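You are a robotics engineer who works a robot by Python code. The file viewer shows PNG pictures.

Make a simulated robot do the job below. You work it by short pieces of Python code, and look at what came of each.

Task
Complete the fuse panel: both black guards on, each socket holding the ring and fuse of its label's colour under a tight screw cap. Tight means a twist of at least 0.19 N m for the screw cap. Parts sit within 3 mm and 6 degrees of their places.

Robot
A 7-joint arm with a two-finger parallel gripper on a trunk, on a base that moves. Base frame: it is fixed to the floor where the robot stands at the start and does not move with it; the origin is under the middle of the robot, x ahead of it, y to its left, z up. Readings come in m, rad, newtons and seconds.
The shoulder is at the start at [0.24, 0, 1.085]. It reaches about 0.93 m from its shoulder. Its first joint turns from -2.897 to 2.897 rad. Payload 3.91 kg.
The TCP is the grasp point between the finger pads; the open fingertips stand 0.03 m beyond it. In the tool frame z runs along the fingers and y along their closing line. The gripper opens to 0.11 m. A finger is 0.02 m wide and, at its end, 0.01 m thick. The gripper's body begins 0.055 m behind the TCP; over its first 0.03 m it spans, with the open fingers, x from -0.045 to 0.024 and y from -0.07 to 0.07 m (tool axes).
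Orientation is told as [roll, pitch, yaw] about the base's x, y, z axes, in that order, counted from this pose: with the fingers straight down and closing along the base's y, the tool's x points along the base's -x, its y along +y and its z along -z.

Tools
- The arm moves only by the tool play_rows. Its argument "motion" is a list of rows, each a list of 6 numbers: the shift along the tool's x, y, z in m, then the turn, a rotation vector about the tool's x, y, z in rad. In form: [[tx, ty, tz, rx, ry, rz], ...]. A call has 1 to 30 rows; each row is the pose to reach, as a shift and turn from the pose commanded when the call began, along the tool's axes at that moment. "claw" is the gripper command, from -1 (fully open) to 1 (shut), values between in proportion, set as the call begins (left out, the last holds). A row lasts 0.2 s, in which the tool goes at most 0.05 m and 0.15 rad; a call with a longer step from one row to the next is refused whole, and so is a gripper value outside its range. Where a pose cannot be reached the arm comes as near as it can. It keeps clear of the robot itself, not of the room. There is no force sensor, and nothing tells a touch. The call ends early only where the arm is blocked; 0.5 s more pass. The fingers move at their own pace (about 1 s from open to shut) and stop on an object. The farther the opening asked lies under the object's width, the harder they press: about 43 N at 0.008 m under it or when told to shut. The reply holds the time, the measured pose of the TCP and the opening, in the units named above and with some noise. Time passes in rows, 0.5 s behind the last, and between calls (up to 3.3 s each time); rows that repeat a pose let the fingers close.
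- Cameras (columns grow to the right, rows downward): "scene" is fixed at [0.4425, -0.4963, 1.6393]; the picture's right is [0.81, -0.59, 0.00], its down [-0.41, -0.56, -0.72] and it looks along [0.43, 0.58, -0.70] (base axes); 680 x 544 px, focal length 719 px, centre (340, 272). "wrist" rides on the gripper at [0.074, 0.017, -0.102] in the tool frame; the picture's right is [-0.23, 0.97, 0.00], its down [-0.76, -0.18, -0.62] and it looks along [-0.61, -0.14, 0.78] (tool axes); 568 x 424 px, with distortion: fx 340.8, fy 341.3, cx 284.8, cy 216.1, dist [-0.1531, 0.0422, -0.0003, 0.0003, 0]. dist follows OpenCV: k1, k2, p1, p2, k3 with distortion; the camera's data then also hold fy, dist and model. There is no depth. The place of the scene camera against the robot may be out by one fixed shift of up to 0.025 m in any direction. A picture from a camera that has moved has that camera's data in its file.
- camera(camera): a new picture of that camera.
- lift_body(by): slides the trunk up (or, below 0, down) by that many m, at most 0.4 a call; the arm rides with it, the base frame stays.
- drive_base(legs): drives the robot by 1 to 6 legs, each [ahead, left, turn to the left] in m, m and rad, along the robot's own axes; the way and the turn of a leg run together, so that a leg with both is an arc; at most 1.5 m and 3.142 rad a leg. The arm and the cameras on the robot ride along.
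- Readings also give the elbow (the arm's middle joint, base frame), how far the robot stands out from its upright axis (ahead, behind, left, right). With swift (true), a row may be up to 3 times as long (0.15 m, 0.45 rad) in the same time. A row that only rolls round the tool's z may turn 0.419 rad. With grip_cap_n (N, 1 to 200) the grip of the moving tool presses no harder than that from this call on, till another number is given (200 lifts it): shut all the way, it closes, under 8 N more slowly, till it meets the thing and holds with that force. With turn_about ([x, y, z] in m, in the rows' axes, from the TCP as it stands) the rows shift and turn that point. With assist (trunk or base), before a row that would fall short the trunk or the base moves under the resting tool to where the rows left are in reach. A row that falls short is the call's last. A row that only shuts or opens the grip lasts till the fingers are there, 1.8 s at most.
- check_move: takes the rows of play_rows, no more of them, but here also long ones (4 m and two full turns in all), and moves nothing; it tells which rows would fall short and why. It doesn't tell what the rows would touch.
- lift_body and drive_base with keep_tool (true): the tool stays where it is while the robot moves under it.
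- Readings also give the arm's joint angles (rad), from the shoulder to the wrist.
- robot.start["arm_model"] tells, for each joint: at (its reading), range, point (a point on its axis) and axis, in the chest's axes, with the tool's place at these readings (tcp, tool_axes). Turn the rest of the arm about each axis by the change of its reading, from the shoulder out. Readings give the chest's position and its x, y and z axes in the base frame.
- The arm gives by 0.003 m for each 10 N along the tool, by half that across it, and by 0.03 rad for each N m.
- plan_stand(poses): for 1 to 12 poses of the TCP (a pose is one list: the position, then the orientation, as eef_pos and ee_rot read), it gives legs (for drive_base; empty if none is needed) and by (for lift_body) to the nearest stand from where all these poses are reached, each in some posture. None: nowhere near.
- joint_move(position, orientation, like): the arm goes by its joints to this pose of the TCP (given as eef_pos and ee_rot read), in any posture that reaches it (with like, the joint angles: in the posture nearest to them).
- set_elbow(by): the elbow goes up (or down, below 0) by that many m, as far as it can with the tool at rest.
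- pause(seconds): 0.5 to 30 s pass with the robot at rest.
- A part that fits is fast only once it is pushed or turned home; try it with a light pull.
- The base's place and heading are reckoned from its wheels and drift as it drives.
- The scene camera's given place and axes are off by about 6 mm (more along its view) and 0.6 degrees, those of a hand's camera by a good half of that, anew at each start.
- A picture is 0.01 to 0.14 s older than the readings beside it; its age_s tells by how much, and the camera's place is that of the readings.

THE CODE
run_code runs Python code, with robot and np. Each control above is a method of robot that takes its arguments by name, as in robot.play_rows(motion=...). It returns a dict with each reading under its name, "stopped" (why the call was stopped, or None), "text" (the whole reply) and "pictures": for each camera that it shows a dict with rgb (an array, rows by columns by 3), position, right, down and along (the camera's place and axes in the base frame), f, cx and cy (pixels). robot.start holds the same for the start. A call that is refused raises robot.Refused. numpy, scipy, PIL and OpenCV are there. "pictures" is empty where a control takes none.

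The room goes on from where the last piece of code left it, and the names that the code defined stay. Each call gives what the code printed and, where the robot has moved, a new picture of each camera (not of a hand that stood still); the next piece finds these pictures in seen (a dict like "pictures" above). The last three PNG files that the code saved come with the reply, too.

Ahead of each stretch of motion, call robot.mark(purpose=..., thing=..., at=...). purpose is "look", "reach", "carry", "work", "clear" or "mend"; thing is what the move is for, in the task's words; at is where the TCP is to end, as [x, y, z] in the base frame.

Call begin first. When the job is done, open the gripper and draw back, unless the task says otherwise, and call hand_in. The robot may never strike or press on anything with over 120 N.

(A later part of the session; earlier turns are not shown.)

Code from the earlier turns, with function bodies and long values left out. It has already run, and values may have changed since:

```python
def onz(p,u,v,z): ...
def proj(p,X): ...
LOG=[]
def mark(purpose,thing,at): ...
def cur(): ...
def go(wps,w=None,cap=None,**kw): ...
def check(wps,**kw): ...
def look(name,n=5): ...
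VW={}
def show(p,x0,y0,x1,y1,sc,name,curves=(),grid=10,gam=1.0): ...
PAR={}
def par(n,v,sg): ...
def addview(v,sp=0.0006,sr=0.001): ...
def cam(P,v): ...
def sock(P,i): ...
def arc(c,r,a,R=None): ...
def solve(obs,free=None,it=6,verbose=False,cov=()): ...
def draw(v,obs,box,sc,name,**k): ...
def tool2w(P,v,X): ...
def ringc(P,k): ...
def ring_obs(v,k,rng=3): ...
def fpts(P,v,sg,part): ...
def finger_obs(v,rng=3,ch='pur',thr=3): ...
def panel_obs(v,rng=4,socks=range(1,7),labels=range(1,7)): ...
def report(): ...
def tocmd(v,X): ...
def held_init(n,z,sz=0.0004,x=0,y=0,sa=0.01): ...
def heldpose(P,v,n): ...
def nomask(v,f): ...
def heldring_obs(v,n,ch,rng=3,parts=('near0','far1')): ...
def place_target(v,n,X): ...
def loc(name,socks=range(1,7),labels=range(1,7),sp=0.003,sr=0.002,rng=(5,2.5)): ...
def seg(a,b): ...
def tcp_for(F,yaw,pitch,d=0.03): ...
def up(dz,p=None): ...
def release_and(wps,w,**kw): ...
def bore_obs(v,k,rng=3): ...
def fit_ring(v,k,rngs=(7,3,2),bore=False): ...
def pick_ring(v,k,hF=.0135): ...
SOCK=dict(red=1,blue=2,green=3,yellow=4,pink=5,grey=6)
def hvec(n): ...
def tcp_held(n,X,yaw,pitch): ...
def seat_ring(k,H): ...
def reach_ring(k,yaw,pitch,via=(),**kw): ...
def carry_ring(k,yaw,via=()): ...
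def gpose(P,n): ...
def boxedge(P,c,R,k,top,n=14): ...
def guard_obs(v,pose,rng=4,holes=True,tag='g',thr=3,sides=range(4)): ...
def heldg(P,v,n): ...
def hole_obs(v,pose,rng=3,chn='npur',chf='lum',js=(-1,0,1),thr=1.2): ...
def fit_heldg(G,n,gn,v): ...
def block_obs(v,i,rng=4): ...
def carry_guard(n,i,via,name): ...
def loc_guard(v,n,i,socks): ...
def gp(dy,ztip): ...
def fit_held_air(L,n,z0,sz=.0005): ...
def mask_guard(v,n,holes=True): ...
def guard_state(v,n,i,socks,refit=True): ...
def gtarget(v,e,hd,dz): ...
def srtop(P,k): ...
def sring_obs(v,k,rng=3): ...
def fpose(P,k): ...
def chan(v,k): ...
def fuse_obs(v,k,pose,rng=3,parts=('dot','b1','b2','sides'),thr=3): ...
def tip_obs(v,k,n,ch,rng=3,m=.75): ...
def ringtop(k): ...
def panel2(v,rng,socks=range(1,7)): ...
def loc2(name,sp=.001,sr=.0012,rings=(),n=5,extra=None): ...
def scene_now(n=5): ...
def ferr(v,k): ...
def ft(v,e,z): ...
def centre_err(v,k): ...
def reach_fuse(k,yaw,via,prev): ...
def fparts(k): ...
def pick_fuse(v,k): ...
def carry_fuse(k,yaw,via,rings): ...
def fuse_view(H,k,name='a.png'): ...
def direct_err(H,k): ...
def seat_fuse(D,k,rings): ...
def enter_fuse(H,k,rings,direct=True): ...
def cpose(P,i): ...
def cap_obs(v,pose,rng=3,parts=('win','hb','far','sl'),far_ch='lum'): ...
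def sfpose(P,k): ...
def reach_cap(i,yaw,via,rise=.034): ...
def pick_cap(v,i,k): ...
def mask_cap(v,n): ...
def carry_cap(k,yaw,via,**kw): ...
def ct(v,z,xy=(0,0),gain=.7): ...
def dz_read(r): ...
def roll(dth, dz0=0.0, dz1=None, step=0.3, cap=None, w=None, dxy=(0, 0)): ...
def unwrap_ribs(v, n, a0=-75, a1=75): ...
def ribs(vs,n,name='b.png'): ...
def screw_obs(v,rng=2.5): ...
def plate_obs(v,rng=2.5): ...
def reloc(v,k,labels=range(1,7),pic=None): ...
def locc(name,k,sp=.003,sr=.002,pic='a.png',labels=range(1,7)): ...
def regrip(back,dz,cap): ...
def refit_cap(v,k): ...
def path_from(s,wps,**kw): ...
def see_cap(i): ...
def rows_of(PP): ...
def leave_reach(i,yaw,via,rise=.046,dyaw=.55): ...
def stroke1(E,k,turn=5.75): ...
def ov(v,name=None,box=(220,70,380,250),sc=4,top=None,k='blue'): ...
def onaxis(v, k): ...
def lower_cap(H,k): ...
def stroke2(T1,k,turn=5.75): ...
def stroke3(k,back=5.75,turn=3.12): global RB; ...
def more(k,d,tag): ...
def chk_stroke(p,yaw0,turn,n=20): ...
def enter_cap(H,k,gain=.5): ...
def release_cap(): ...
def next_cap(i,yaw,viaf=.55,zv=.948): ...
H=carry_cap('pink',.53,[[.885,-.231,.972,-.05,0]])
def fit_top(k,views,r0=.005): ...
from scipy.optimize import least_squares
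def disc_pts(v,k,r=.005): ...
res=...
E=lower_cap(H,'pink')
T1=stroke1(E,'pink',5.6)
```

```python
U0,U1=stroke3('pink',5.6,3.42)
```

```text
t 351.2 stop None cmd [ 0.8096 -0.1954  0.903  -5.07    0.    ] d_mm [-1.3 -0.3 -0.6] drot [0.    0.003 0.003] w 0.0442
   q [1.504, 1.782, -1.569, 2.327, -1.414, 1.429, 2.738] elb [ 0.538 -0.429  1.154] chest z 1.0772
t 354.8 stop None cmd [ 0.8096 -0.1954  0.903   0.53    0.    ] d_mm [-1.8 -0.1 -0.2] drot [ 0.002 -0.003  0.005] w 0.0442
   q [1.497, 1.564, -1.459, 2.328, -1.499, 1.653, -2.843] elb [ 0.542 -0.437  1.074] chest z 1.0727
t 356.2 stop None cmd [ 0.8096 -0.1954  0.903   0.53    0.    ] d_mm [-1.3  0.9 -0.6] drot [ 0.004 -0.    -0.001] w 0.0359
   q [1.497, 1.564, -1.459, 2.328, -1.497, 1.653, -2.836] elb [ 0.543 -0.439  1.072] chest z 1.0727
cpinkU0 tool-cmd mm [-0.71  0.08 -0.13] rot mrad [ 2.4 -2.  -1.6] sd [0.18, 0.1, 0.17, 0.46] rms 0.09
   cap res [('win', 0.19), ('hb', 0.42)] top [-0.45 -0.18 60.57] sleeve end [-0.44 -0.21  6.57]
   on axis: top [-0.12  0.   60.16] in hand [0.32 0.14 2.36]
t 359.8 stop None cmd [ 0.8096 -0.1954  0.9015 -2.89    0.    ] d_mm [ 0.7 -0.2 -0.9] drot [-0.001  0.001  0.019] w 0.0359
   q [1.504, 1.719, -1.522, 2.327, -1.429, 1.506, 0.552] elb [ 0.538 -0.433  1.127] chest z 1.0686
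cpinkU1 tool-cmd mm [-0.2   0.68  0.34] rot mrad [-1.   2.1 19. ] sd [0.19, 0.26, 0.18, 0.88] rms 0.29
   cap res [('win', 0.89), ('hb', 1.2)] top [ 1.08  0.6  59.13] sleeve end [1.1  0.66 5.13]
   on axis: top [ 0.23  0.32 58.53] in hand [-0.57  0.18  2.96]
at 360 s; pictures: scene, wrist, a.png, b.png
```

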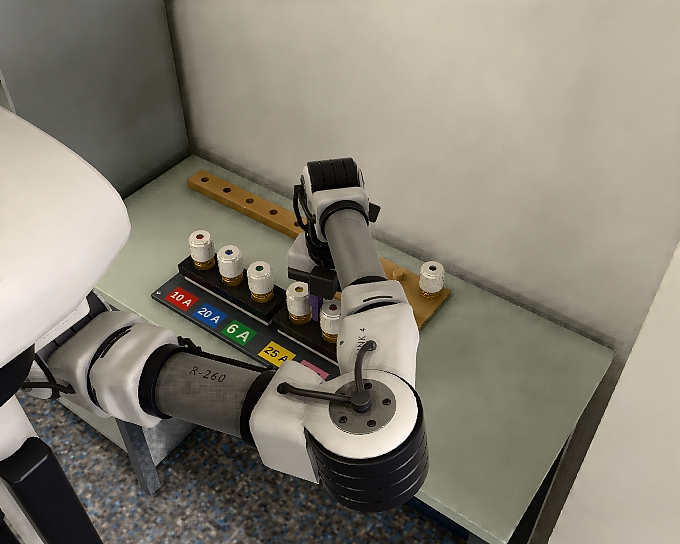

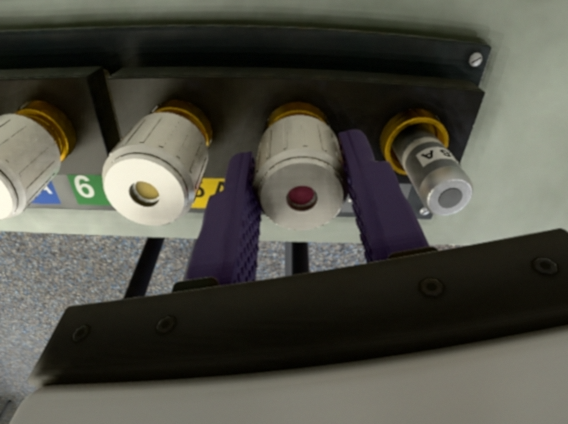

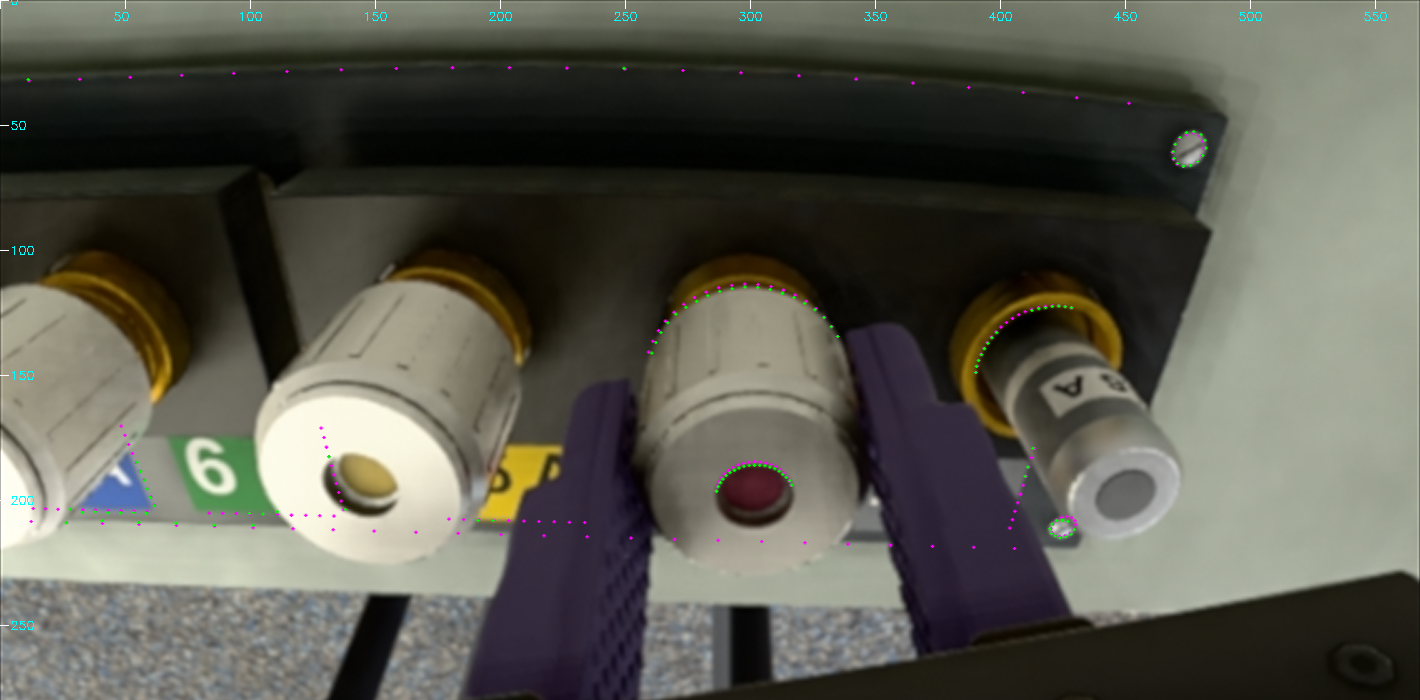

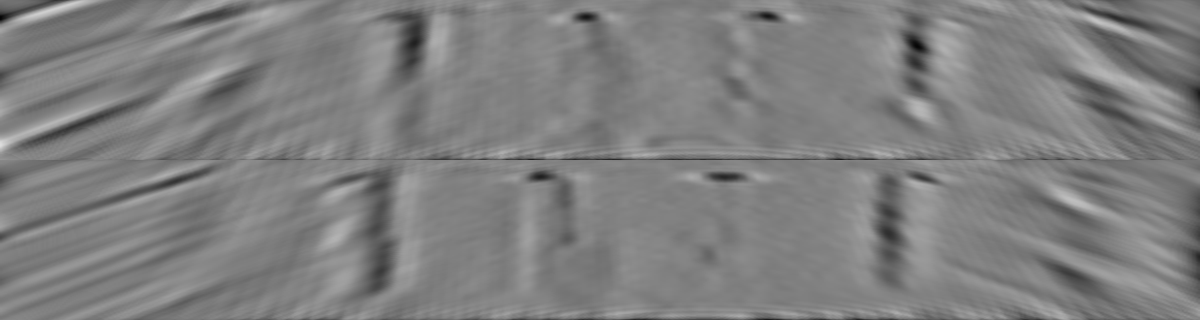

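```python
v=next_cap(6,0.,viaf=.5)
P_=[(VW[n],disc_pts(VW[n],'grey')) for n in ['cpinkP','cpinkD','cpinkE','cpinkT1','cpinkT2','cpinkU0','cpinkU1']]; k='grey'; names=P_
s=least_squares(res,[0,0,.0548,.005],loss='soft_l1',f_scale=.2,x_scale=1e-3); print(k,(s.x*1e3).round(2),np.median(np.abs(s.fun)).round(3))
PAR['sf_grey.u'],PAR['sf_grey.v']=s.x[:2]
```

```text
22 rows: every row is in reach
t 360.5 stop None cmd [ 0.8096 -0.1954  0.9015 -2.89    0.    ] d_mm [ 0.6 -0.1 -0.9] drot [ 0.001  0.003 -0.   ] w 0.0446
   q [1.504, 1.719, -1.522, 2.327, -1.428, 1.506, 0.567] elb [ 0.538 -0.433  1.127] chest z 1.0686
spring-back 0.019 0.015
t 365.3 stop None cmd [ 0.9921 -0.2492  0.904   0.      0.    ] d_mm [ 0.3  1.  -1.3] drot [ 0.002 -0.004  0.001] w 0.0446
   q [1.145, 1.58, -1.482, 1.656, -1.555, 1.655, -2.628] elb [ 0.662 -0.398  1.076] chest z 1.0687
c6H/win n20 m-0.12 s0.14; c6H/hb n20 m-0.18 s0.30; c6H/far n17 m-0.79 s0.32
moved [1.22 0.31 0.  ]
grey [ 0.29  0.13 55.09  4.98] 0.063
at 365 s; pictures: scene, wrist, a.png
```

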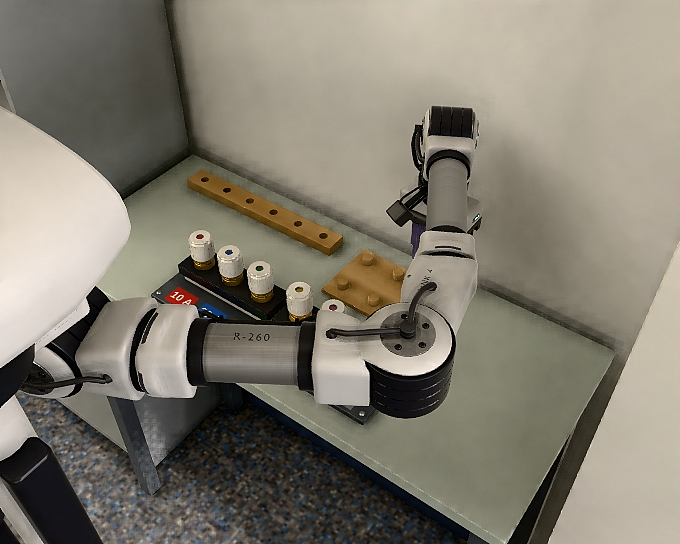

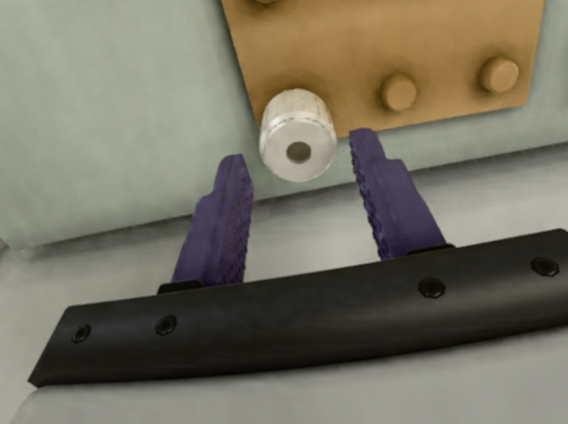

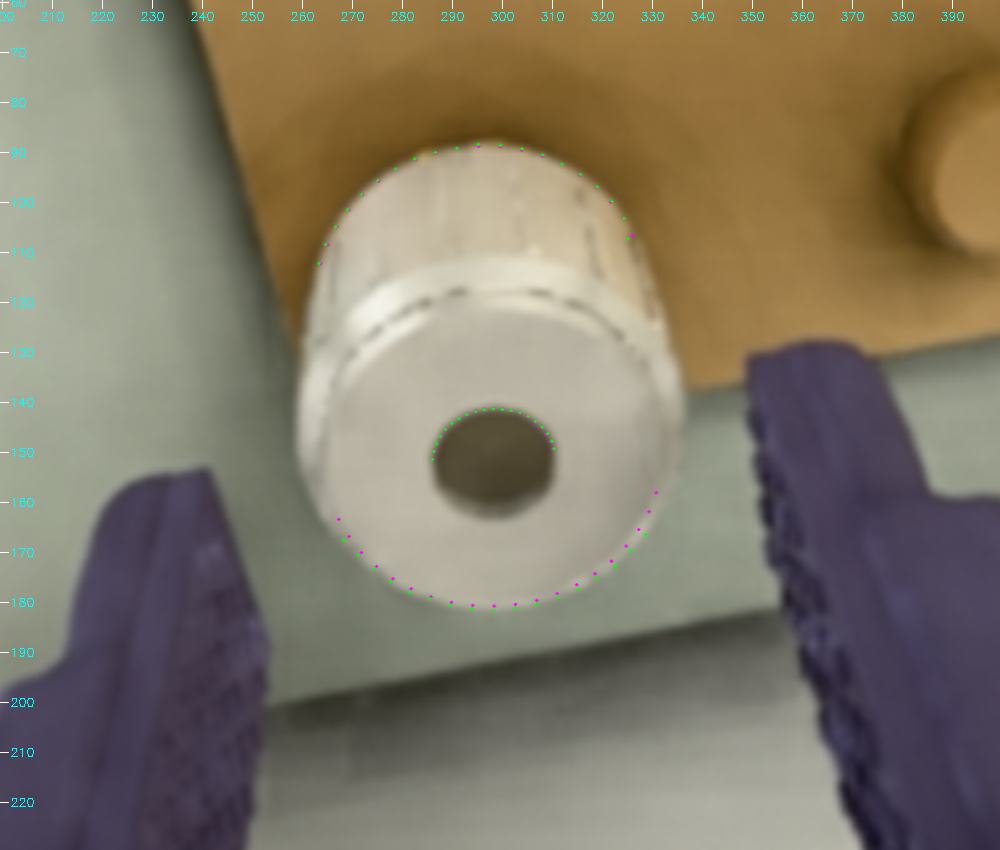

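```python
G=pick_cap(v,6,'grey'); h=hvec('hcgrey'); assert abs(h[0])<.0015 and abs(h[1])<.001 and abs(h[2]-.004)<.002
H=carry_cap('grey',.35,[[.94,-.251,.972,.1,0]]); print(chk_stroke([.809,-.2553,.907],.35,5.3))
```

```text
t 366.3 stop None cmd [ 0.9935 -0.2491  0.8676  0.      0.    ] d_mm [-0.6  0.8 -0.9] drot [-0.    -0.004 -0.001] w 0.0446
   q [1.145, 1.536, -1.534, 1.658, -1.602, 1.607, -2.625] elb [ 0.66  -0.395  1.06 ] chest z 1.0686
t 367.9 stop None cmd [ 0.9935 -0.2491  0.8676  0.      0.    ] d_mm [-0.6  0.5 -1. ] drot [-0.    -0.004 -0.001] w 0.0362
   q [1.145, 1.538, -1.534, 1.658, -1.602, 1.606, -2.625] elb [ 0.66  -0.395  1.06 ] chest z 1.0686
c6G/win n20 m-0.05 s0.14; c6G/hb n20 m-0.01 s0.13
prior [ 0.02 -0.    4.  ] [ 0.0003  0.0039 -0.0016]
hcgrey.x=0.17±0.21, hcgrey.y=0.07±0.08, hcgrey.z=3.99±0.35, hcgrey.a=0.56±3.26, hcgrey.b=3.19±3.51
8 rows: every row is in reach
t 370.2 stop None cmd [ 0.8093 -0.2553  0.9571  0.35    0.    ] d_mm [-0.9 -0.6  0.3] drot [ 0.003 -0.002  0.005] w 0.0362
   q [1.599, 1.616, -1.339, 2.227, -1.391, 1.724, -2.848] elb [ 0.502 -0.439  1.099] chest z 1.0752
["joints allow a turn about the tool's z of: [3.316, -0.175]"]
cgreyP tool-cmd mm [-0.51  0.49 -0.36] rot mrad [ 2.  -2.8  5.2] sd [0.28, 0.2, 0.25, 0.54] rms 0.09
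   cap res [('win', 0.1), ('hb', -0.14)] top [ -0.5    0.5  112.44] sleeve end [-0.5   0.52 58.44]
every row is in reach
at 370 s; pictures: scene, wrist, a.png
```

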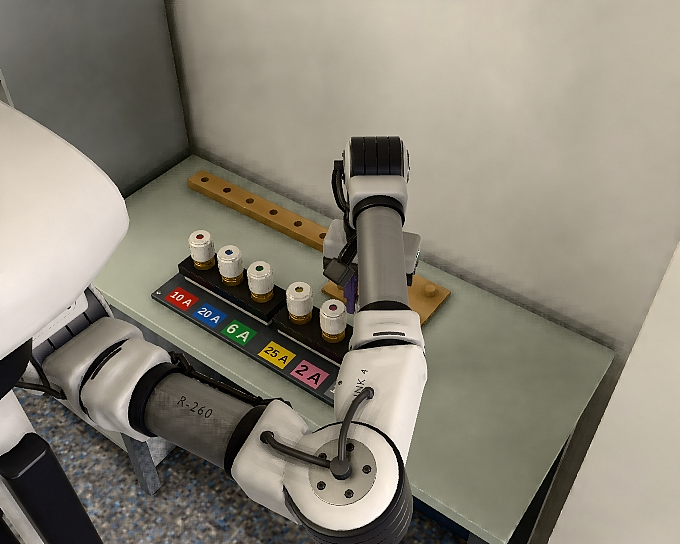

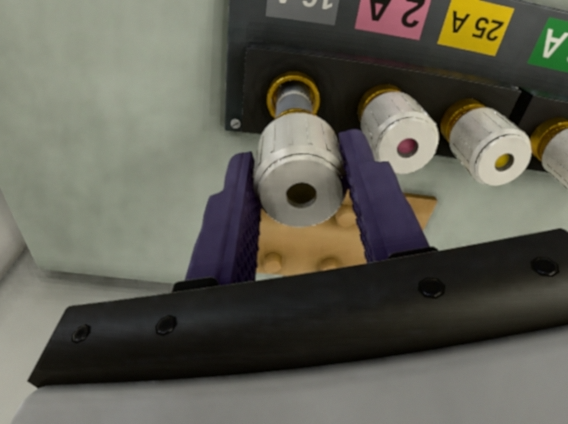

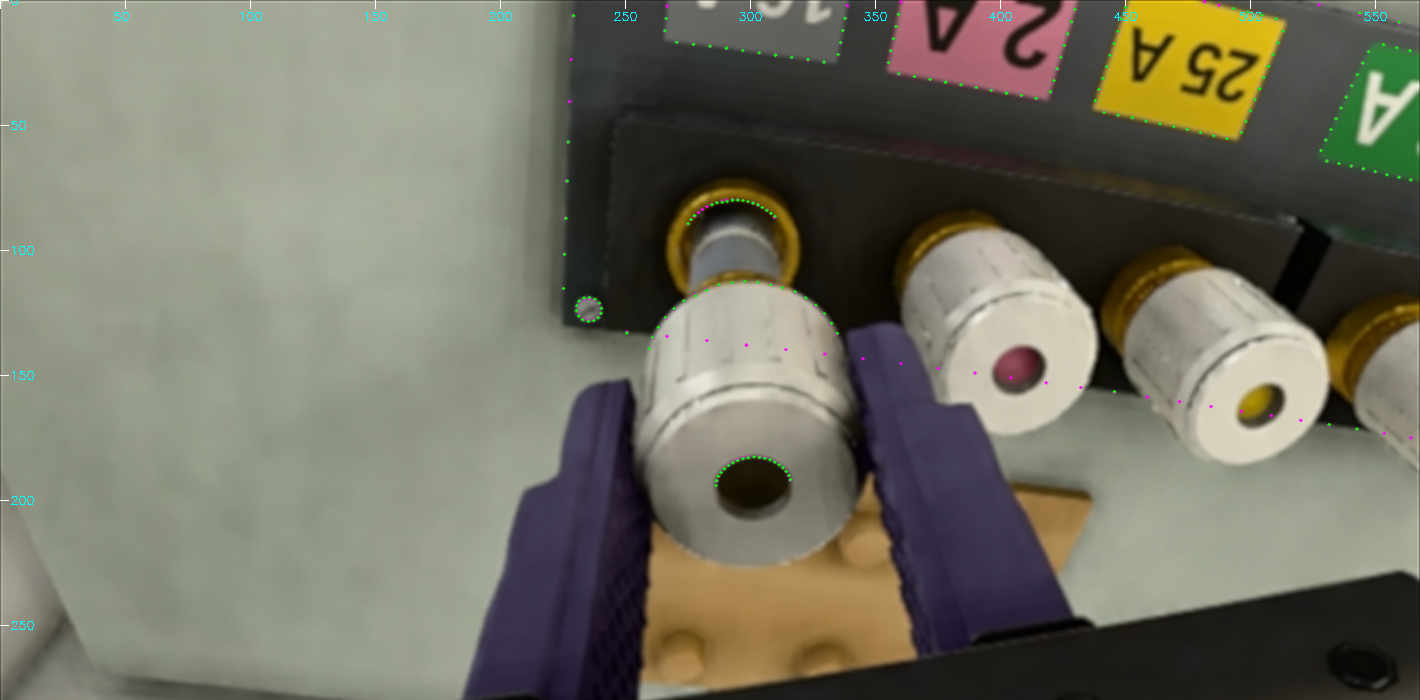

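```python
E=lower_cap(H,'grey'); print([l for l in LOG[-1]['text'].split('\n') if 'allow' in l]); print(chk_stroke(cur()[:3]-[0,0,.007],cur()[3],5.0))
print([ (j['at'],j['range']) for j in robot.start['arm_model']['joints']] if 'joints' in robot.start['arm_model'] else robot.start['arm_model'])
```

```text
t 371.1 stop None cmd [ 0.8096 -0.2555  0.9457  0.35    0.    ] d_mm [-1.7  0.  -1.7] drot [0.002 0.002 0.001] w 0.0362
   q [1.6, 1.602, -1.365, 2.232, -1.417, 1.712, -2.845] elb [ 0.504 -0.441  1.093] chest z 1.0752
cgreyD tool-cmd mm [-0.56  0.37 -0.54] rot mrad [0.6 0.6 1.2] sd [0.26, 0.18, 0.24, 0.58] rms 0.08
   cap res [('win', 0.11), ('hb', -0.12)] top [ -0.24   0.15 100.83] sleeve end [-0.42  0.1  46.83]
t 372.1 stop None cmd [ 0.8098 -0.2556  0.9129  0.35    0.    ] d_mm [ 1.1  1.1 -1. ] drot [0.004 0.    0.001] w 0.0362
   q [1.606, 1.564, -1.442, 2.246, -1.492, 1.674, -2.848] elb [ 0.503 -0.442  1.077] chest z 1.0752
cgreyE tool-cmd mm [-0.11  0.51  0.04] rot mrad [ 2.  -0.2  2.1] sd [0.21, 0.15, 0.24, 0.69] rms 0.06
   cap res [('win', 0.09), ('hb', -0.06)] top [ 0.47  0.23 68.57] sleeve end [ 0.32  0.25 14.57]
[0.8987 0.8989] 0.8983116335112811
["joints allow a turn about the tool's z of: [5.76, -0.175]"]
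every row is in reach
{'at': [-0.46234, 1.97222, -1.30306, 1.73713, -1.12347, 1.74673, -0.84753], 'range': [[-2.86234, 2.86234], [-1.15192, 2.16421], [-2.56563, 2.56563], [0.03491, 2.56563], [-2.86234, 2.86234], [-2.00713, 2.00713], [-3.00197, 3.00197]], 'point': [[0.1, 0.0, 0.1], [0.1, 0.0, 0.0], [0.189, 0.0443, 0.0422], [0.3782, 0.1766, 0.1493], [0.3287, 0.2807, 0.1845], [0.1691, 0.4613, 0.2275], [0.1691, 0.4613, 0.1575]], 'axis': [[0.0, 0.0, -1.0], [0.446, -0.895, 0.0], [0.8239, 0.4105, 0.3908], [-0.2193, -0.4049, 0.8877], [-0.6518, 0.7378, 0.1755], [-0.7494, -0.6621, 0.0001], [-0.0004, 0.0003, -1.0]], 'slides': [False, False, False, False, False, False, False], 'tcp': [0.169, 0.4613, 0.0225], 'tool_axes': [[-1.0, -0.0004, 0.0004], [-0.0004, 1.0, 0.0003], [-0.0004, 0.0003, -1.0]]}
at 372 s; pictures: scene, wrist, a.png
```

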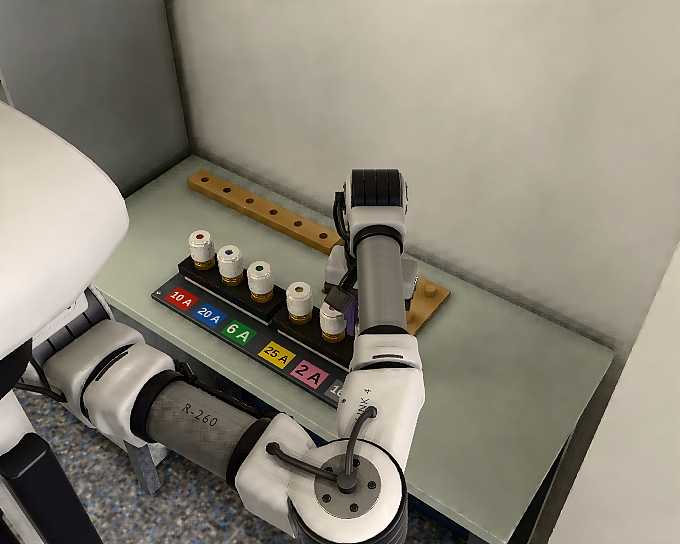

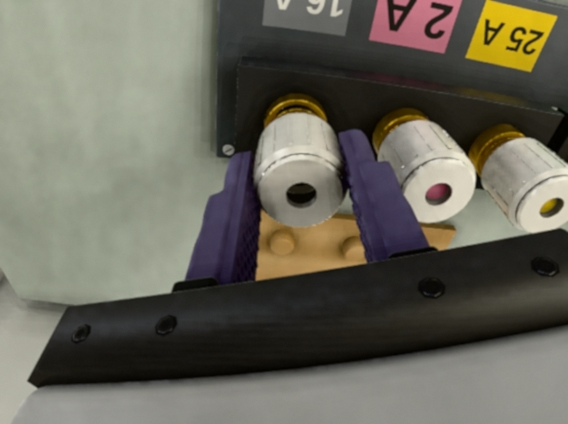

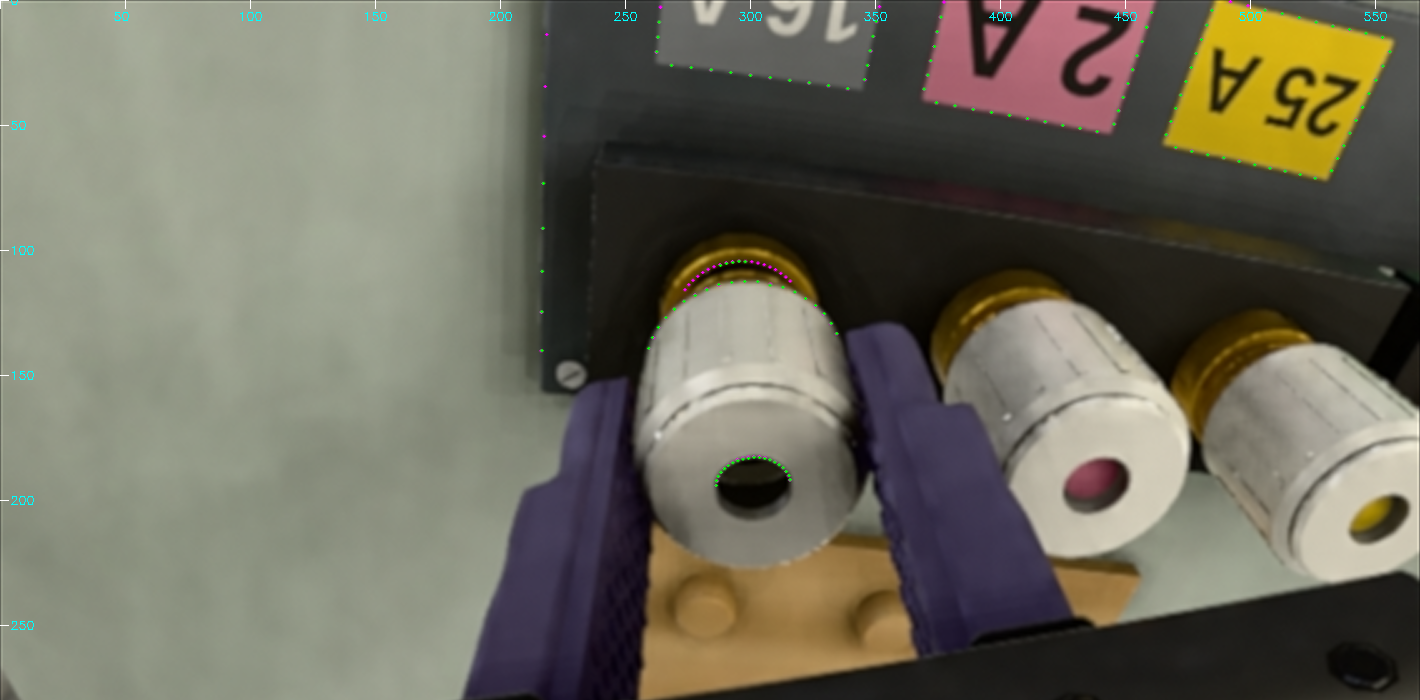

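```python
assert 'every row' in chk_stroke(cur()[:3]-[0,0,.007],cur()[3],5.6)
T1=stroke1(E,'grey',5.6); assert .0615<T1['top'][2]<.064 and abs(T1['drot'][2])<.012
T2=stroke2(T1,'grey',5.6)
```

```text
t 372.6 stop None cmd [ 0.8096 -0.2557  0.9074  0.35    0.    ] d_mm [-0.3  0.6  3. ] drot [0.002 0.002 0.001] w 0.0362
   q [1.606, 1.56, -1.449, 2.248, -1.501, 1.67, -2.848] elb [ 0.504 -0.443  1.078] chest z 1.0755
t 377.2 stop None cmd [ 0.8096 -0.2557  0.9045 -5.25    0.    ] d_mm [-0.1  1.8  2.7] drot [0.001 0.002 0.006] w 0.036
   q [1.621, 1.869, -1.592, 2.248, -1.347, 1.37, 2.705] elb [ 0.496 -0.425  1.175] chest z 1.0706
cgreyT1 tool-cmd mm [-0.18  0.54  2.74] rot mrad [0.4 3.  5.5] sd [0.19, 0.11, 0.21, 0.47] rms 0.10
   cap res [('win', -0.09), ('hb', -0.19)] top [ 0.23 -0.01 62.93] sleeve end [ 0.01 -0.16  8.93]
unload 0.0025310737230289098
t 377.9 stop None cmd [ 0.8096 -0.2557  0.9071 -5.25    0.    ] d_mm [-1.2  1.1 -1.2] drot [ 0.002 -0.     0.004] w 0.0441
   q [1.621, 1.869, -1.593, 2.25, -1.349, 1.368, 2.707] elb [ 0.496 -0.425  1.175] chest z 1.0704
t 381.6 stop None cmd [ 0.8096 -0.2557  0.9071  0.35    0.    ] d_mm [-1.1  0.6 -0.8] drot [0.004 0.    0.002] w 0.0441
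   q [1.609, 1.562, -1.457, 2.248, -1.501, 1.663, -2.852] elb [ 0.502 -0.444  1.075] chest z 1.0751
t 382.5 stop None cmd [ 0.8096 -0.2557  0.9071  0.35    0.    ] d_mm [-1.2  0.7 -0.7] drot [0.004 0.    0.002] w 0.0356
   q [1.609, 1.562, -1.457, 2.248, -1.501, 1.662, -2.852] elb [ 0.502 -0.444  1.075] chest z 1.0751
t 387.0 stop None cmd [ 0.8096 -0.2557  0.9041 -5.25    0.    ] d_mm [ 0.5  0.8 -0.3] drot [-0.002  0.003  0.004] w 0.0358
   q [1.62, 1.854, -1.592, 2.25, -1.36, 1.381, 2.712] elb [ 0.498 -0.43   1.171] chest z 1.0709
cgreyT2 tool-cmd mm [-0.3   0.5  -0.34] rot mrad [-0.8  3.3  5. ] sd [0.18, 0.1, 0.2, 0.48] rms 0.09
   cap res [('win', 0.6), ('hb', 0.41)] top [ 0.11 -0.06 59.38] sleeve end [-0.13 -0.27  5.38]
   on axis: top [-0.09 -0.24 60.3 ] in hand [0.44 0.15 3.07]
at 387 s; pictures: scene, wrist, a.png
```

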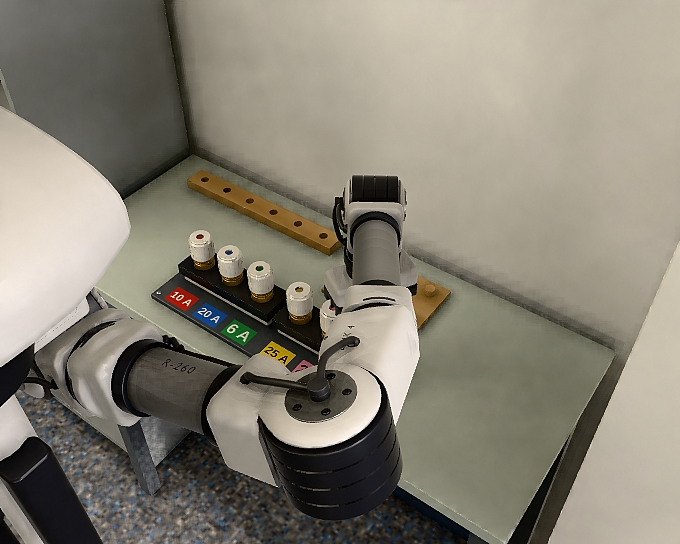

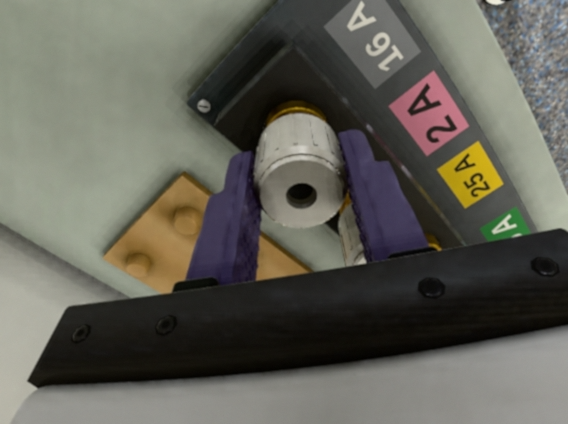

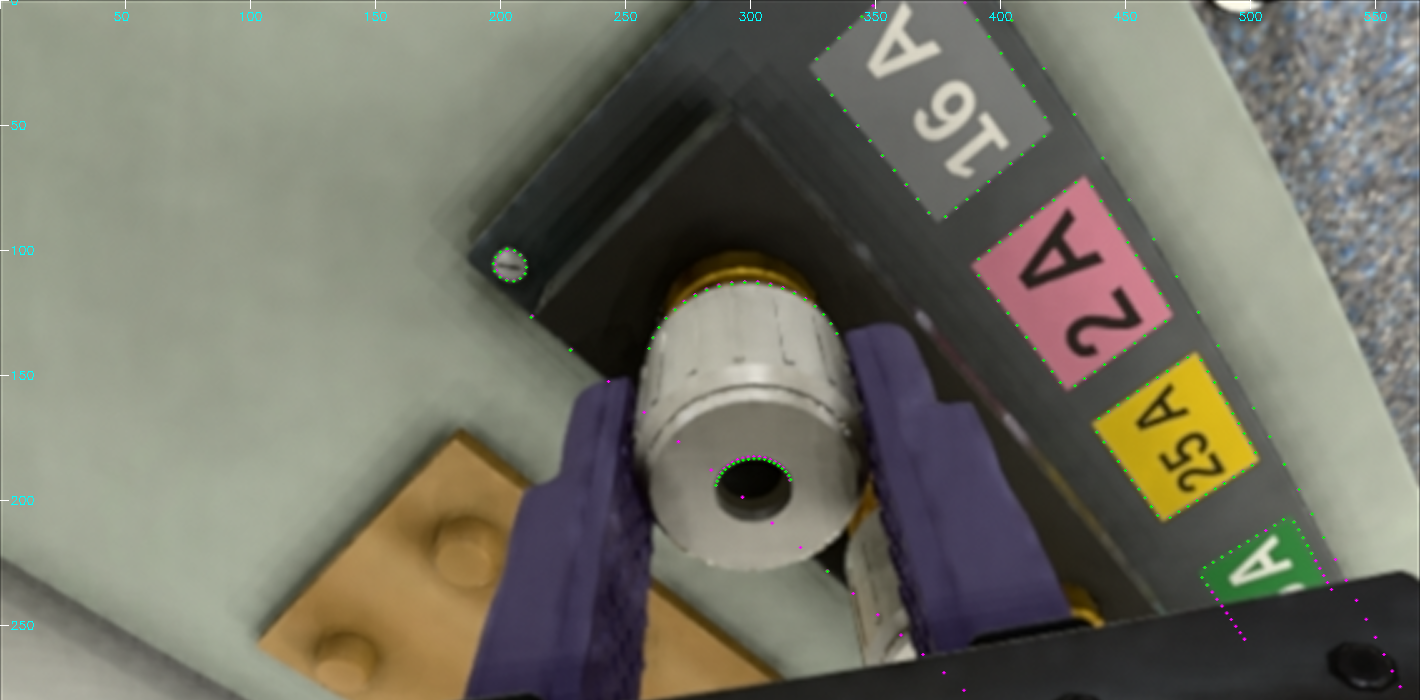

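```python
U0,U1=stroke3('grey',3.95,3.42)
```

```text
t 387.8 stop None cmd [ 0.8096 -0.2557  0.9041 -5.25    0.    ] d_mm [ 0.5  0.8 -0.3] drot [-0.002  0.003  0.002] w 0.044
   q [1.62, 1.854, -1.592, 2.25, -1.36, 1.381, 2.712] elb [ 0.498 -0.43   1.171] chest z 1.0709
t 390.6 stop None cmd [ 0.8096 -0.2557  0.9041 -1.3     0.    ] d_mm [ 0.4  0.5 -0.1] drot [-0.002 -0.006  0.005] w 0.044
   q [1.618, 1.625, -1.492, 2.255, -1.484, 1.593, -1.206] elb [ 0.497 -0.44   1.096] chest z 1.0737
t 392.0 stop None cmd [ 0.8096 -0.2557  0.9041 -1.3     0.    ] d_mm [ 0.4  0.4 -0.1] drot [-0.    -0.003 -0.001] w 0.0354
   q [1.618, 1.625, -1.492, 2.253, -1.482, 1.593, -1.199] elb [ 0.497 -0.44   1.096] chest z 1.0737
cgreyU0 tool-cmd mm [-0.51  0.3   0.13] rot mrad [-0.2 -3.7 -1.3] sd [0.2, 0.21, 0.34, 1.22] rms 0.10
   cap res [('win', -0.15), ('hb', -0.05)] top [ 0.09  0.32 60.78] sleeve end [0.22 0.46 6.78]
   on axis: top [ 0.1   0.24 60.51] in hand [0.36 0.13 3.33]
t 395.8 stop None cmd [ 0.8096 -0.2557  0.9026 -4.72    0.    ] d_mm [-0.1  0.6 -0.9] drot [ 0.001 -0.001  0.013] w 0.0355
   q [1.623, 1.798, -1.574, 2.25, -1.393, 1.424, 2.178] elb [ 0.497 -0.434  1.152] chest z 1.0719
cgreyU1 tool-cmd mm [-0.4   0.18 -0.54] rot mrad [ 3.7  0.9 16. ] sd [0.2, 0.16, 0.22, 0.89] rms 0.20
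   cap res [('win', 0.58), ('hb', 0.75)] top [ 0.03 -0.61 58.33] sleeve end [ 0.02 -0.59  4.33]
   on axis: top [ 0.08 -0.09 58.05] in hand [-0.16  0.08  3.61]
at 396 s; pictures: scene, wrist, a.png, b.png
```

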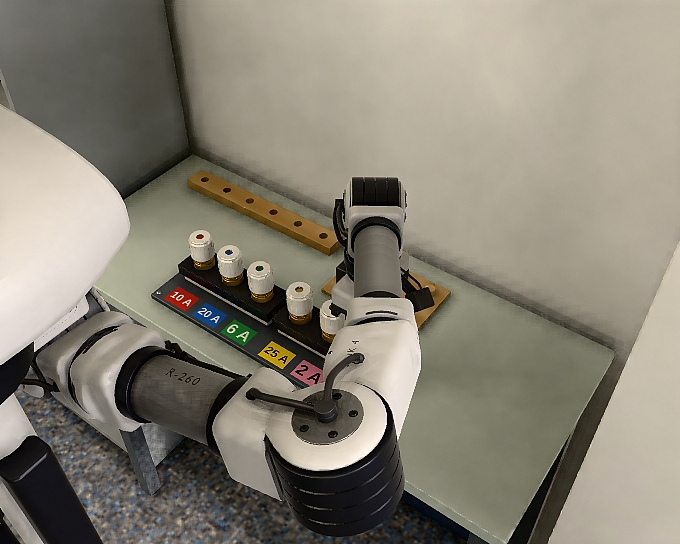

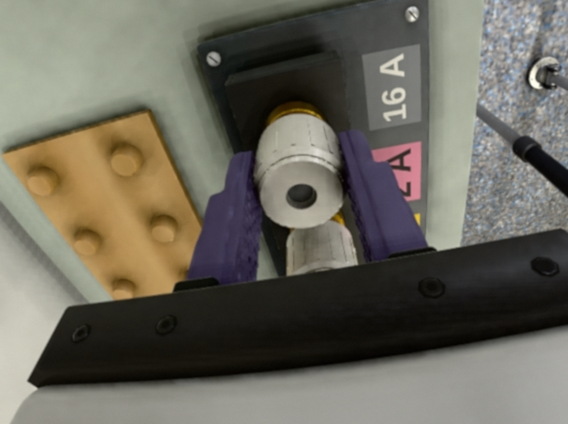

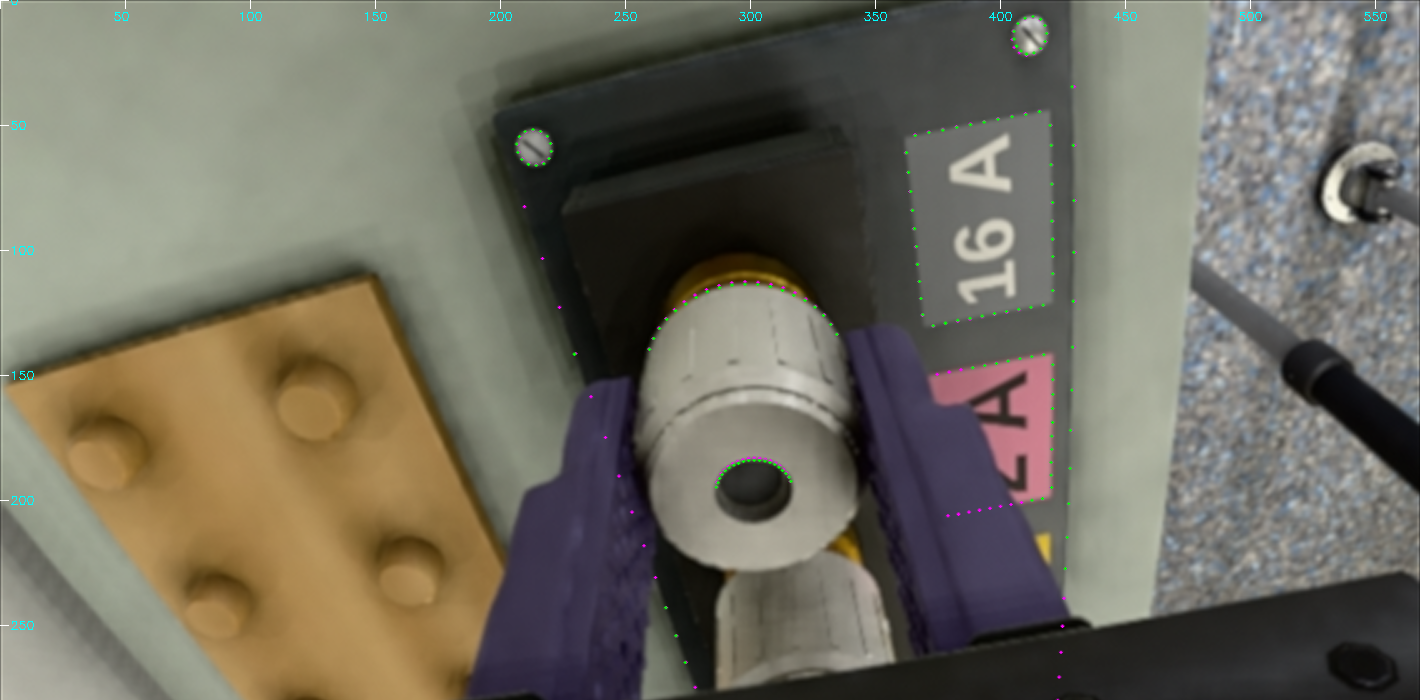

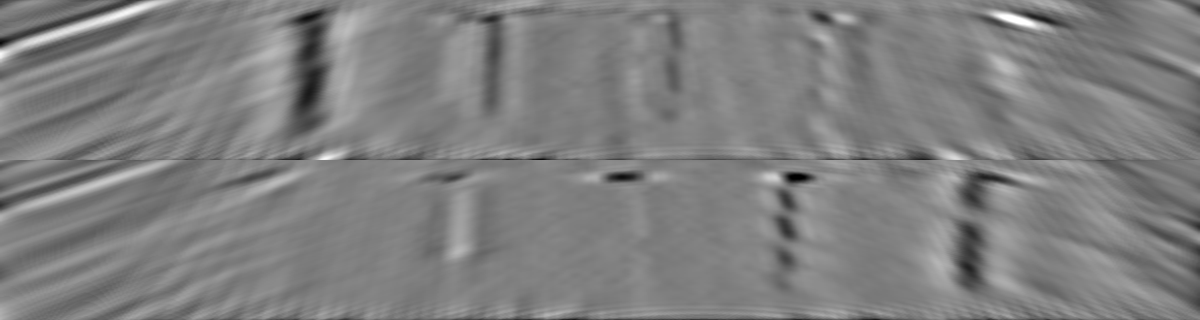

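```python
sb=release_cap(); assert sb>.008
s=cur(); end=s+[-.02,.05,.15,0,0]; wp=[up(.06),end]; check(wp)
mark('clear','screw cap',end); go(wp,w=0.11)
Z=look('final'); addview(Z,sp=.003,sr=.002)
```

```text
t 396.6 stop None cmd [ 0.8096 -0.2557  0.9026 -4.72    0.    ] d_mm [-0.1  0.5 -0.9] drot [ 0.002  0.001 -0.001] w 0.0454
   q [1.623, 1.799, -1.574, 2.25, -1.393, 1.422, 2.194] elb [ 0.497 -0.434  1.152] chest z 1.0719
spring-back 0.014 0.016
6 rows: every row is in reach
t 398.3 stop None cmd [ 0.7896 -0.2057  1.0526 -4.72    0.    ] d_mm [-0.  -0.2 -0.1] drot [-0.004  0.003 -0.002] w 0.1095
   q [1.609, 1.923, -1.162, 2.227, -1.047, 1.66, 2.299] elb [ 0.502 -0.415  1.206] chest z 1.0706
at 398 s; pictures: scene, wrist
```

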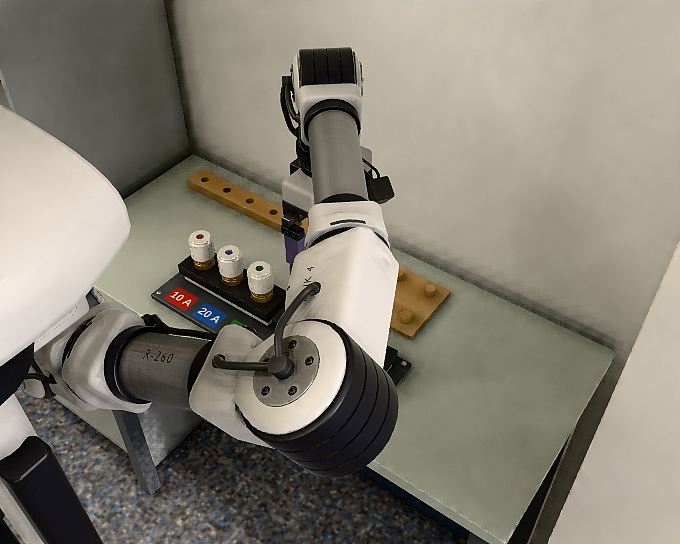

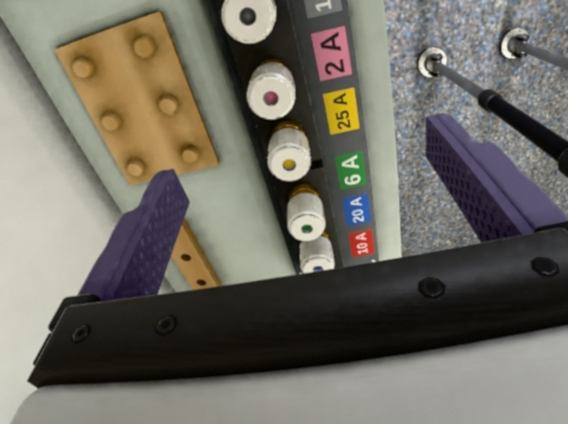

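```python
Z['_m']=np.zeros(Z['rgb'].shape[:2],np.uint8)
for rng in(4,2):
    o=panel_obs(Z,rng,(),range(1,6))+plate_obs(Z,rng); solve(o,free=lambda m:m.startswith('final.'),it=4)
aa=np.linspace(0,6.28,28); S2=scene_now()
def outl(v):
    C=cam(PAR,v); cs=[]
    for i in range(1,7):
        s=sock(PAR,i)+[0,0,.0582]; cs+=[(proj(C,arc(s,PAR['ci'],aa[::2])),(255,0,255)),(proj(C,arc(s,PAR['ct'],aa)),(0,200,0))]
    return cs
show(Z,180,0,420,290,4,'a.png',outl(Z),grid=50); show(S2,140,200,340,350,6,'b.png',outl(S2)[:6],grid=50)
```

```text
at 398 s; pictures: a.png, b.png
```

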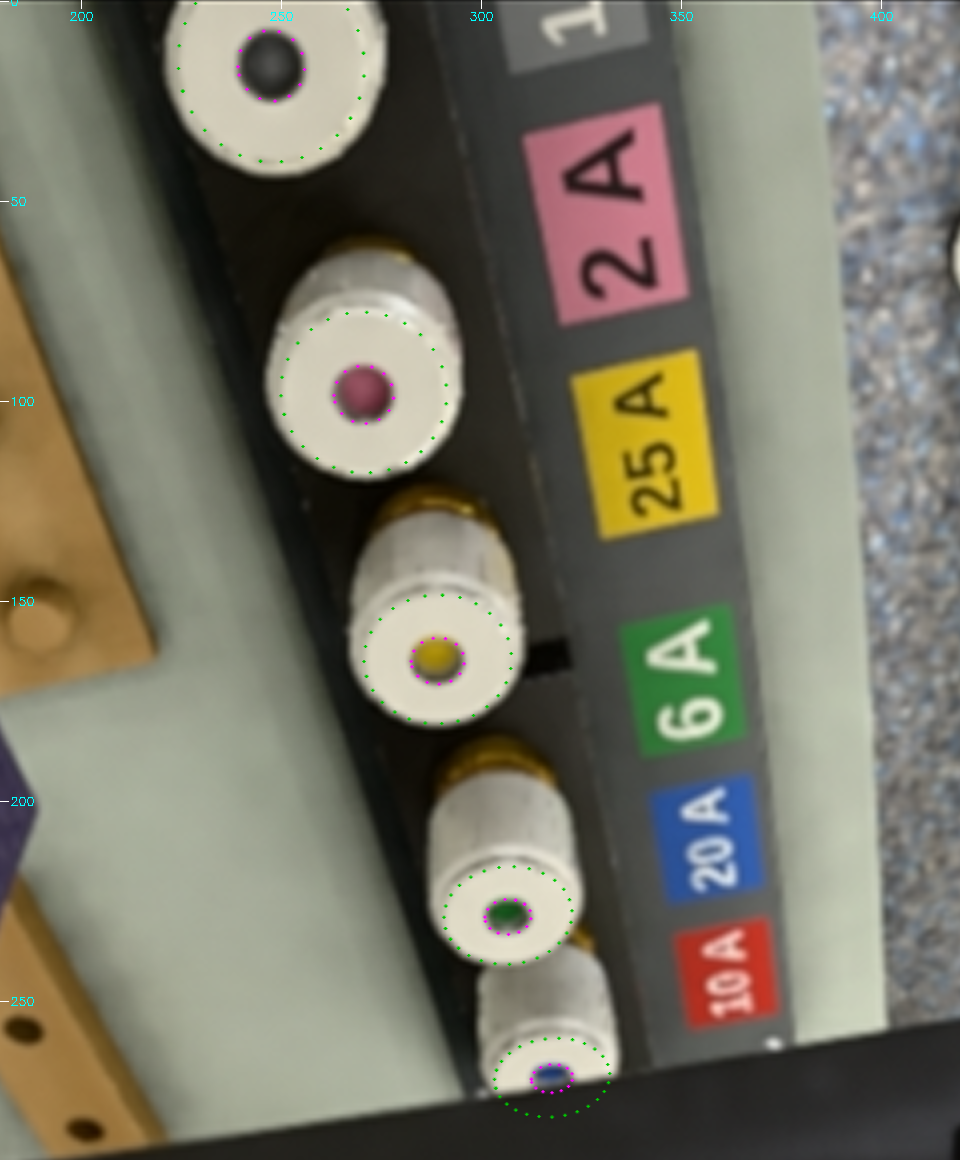

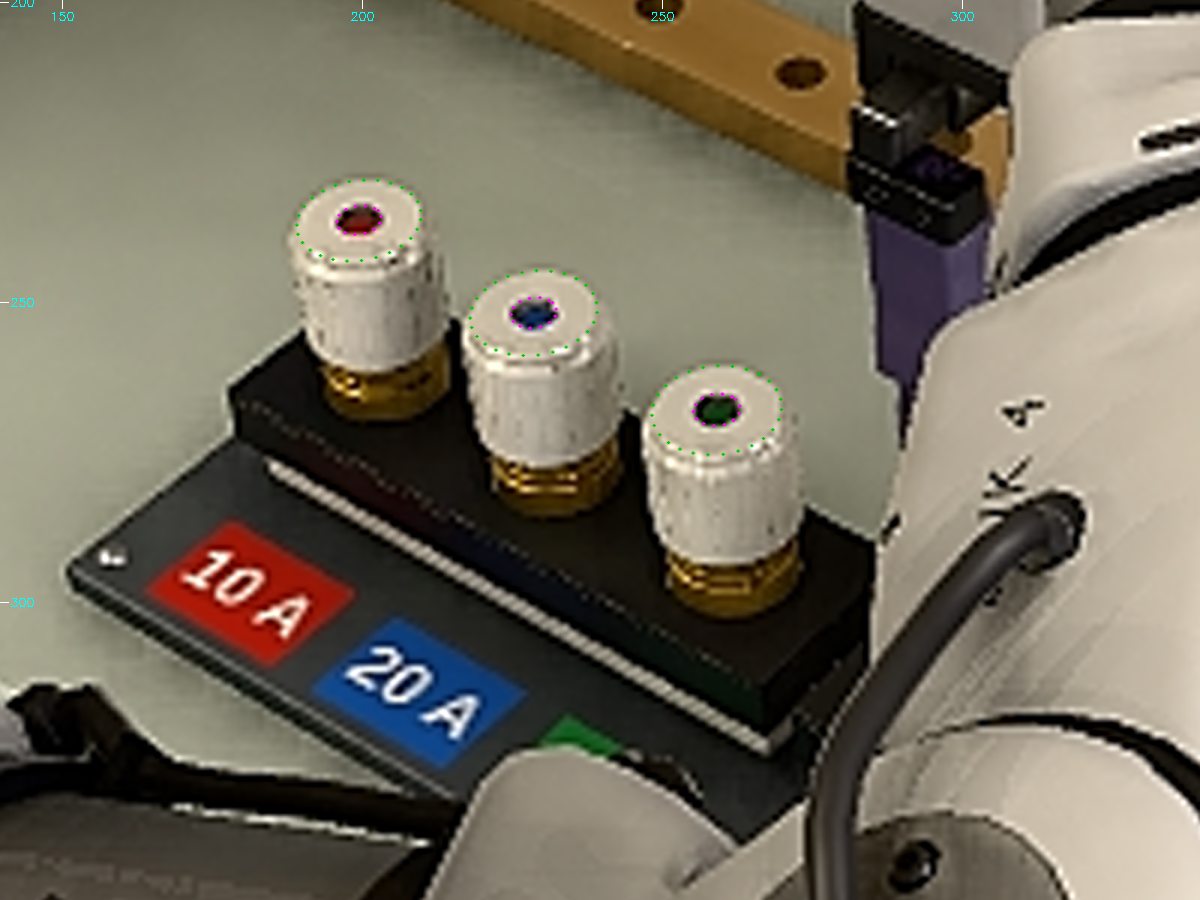

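Request:
hand_in()

```text
Handed in.
```

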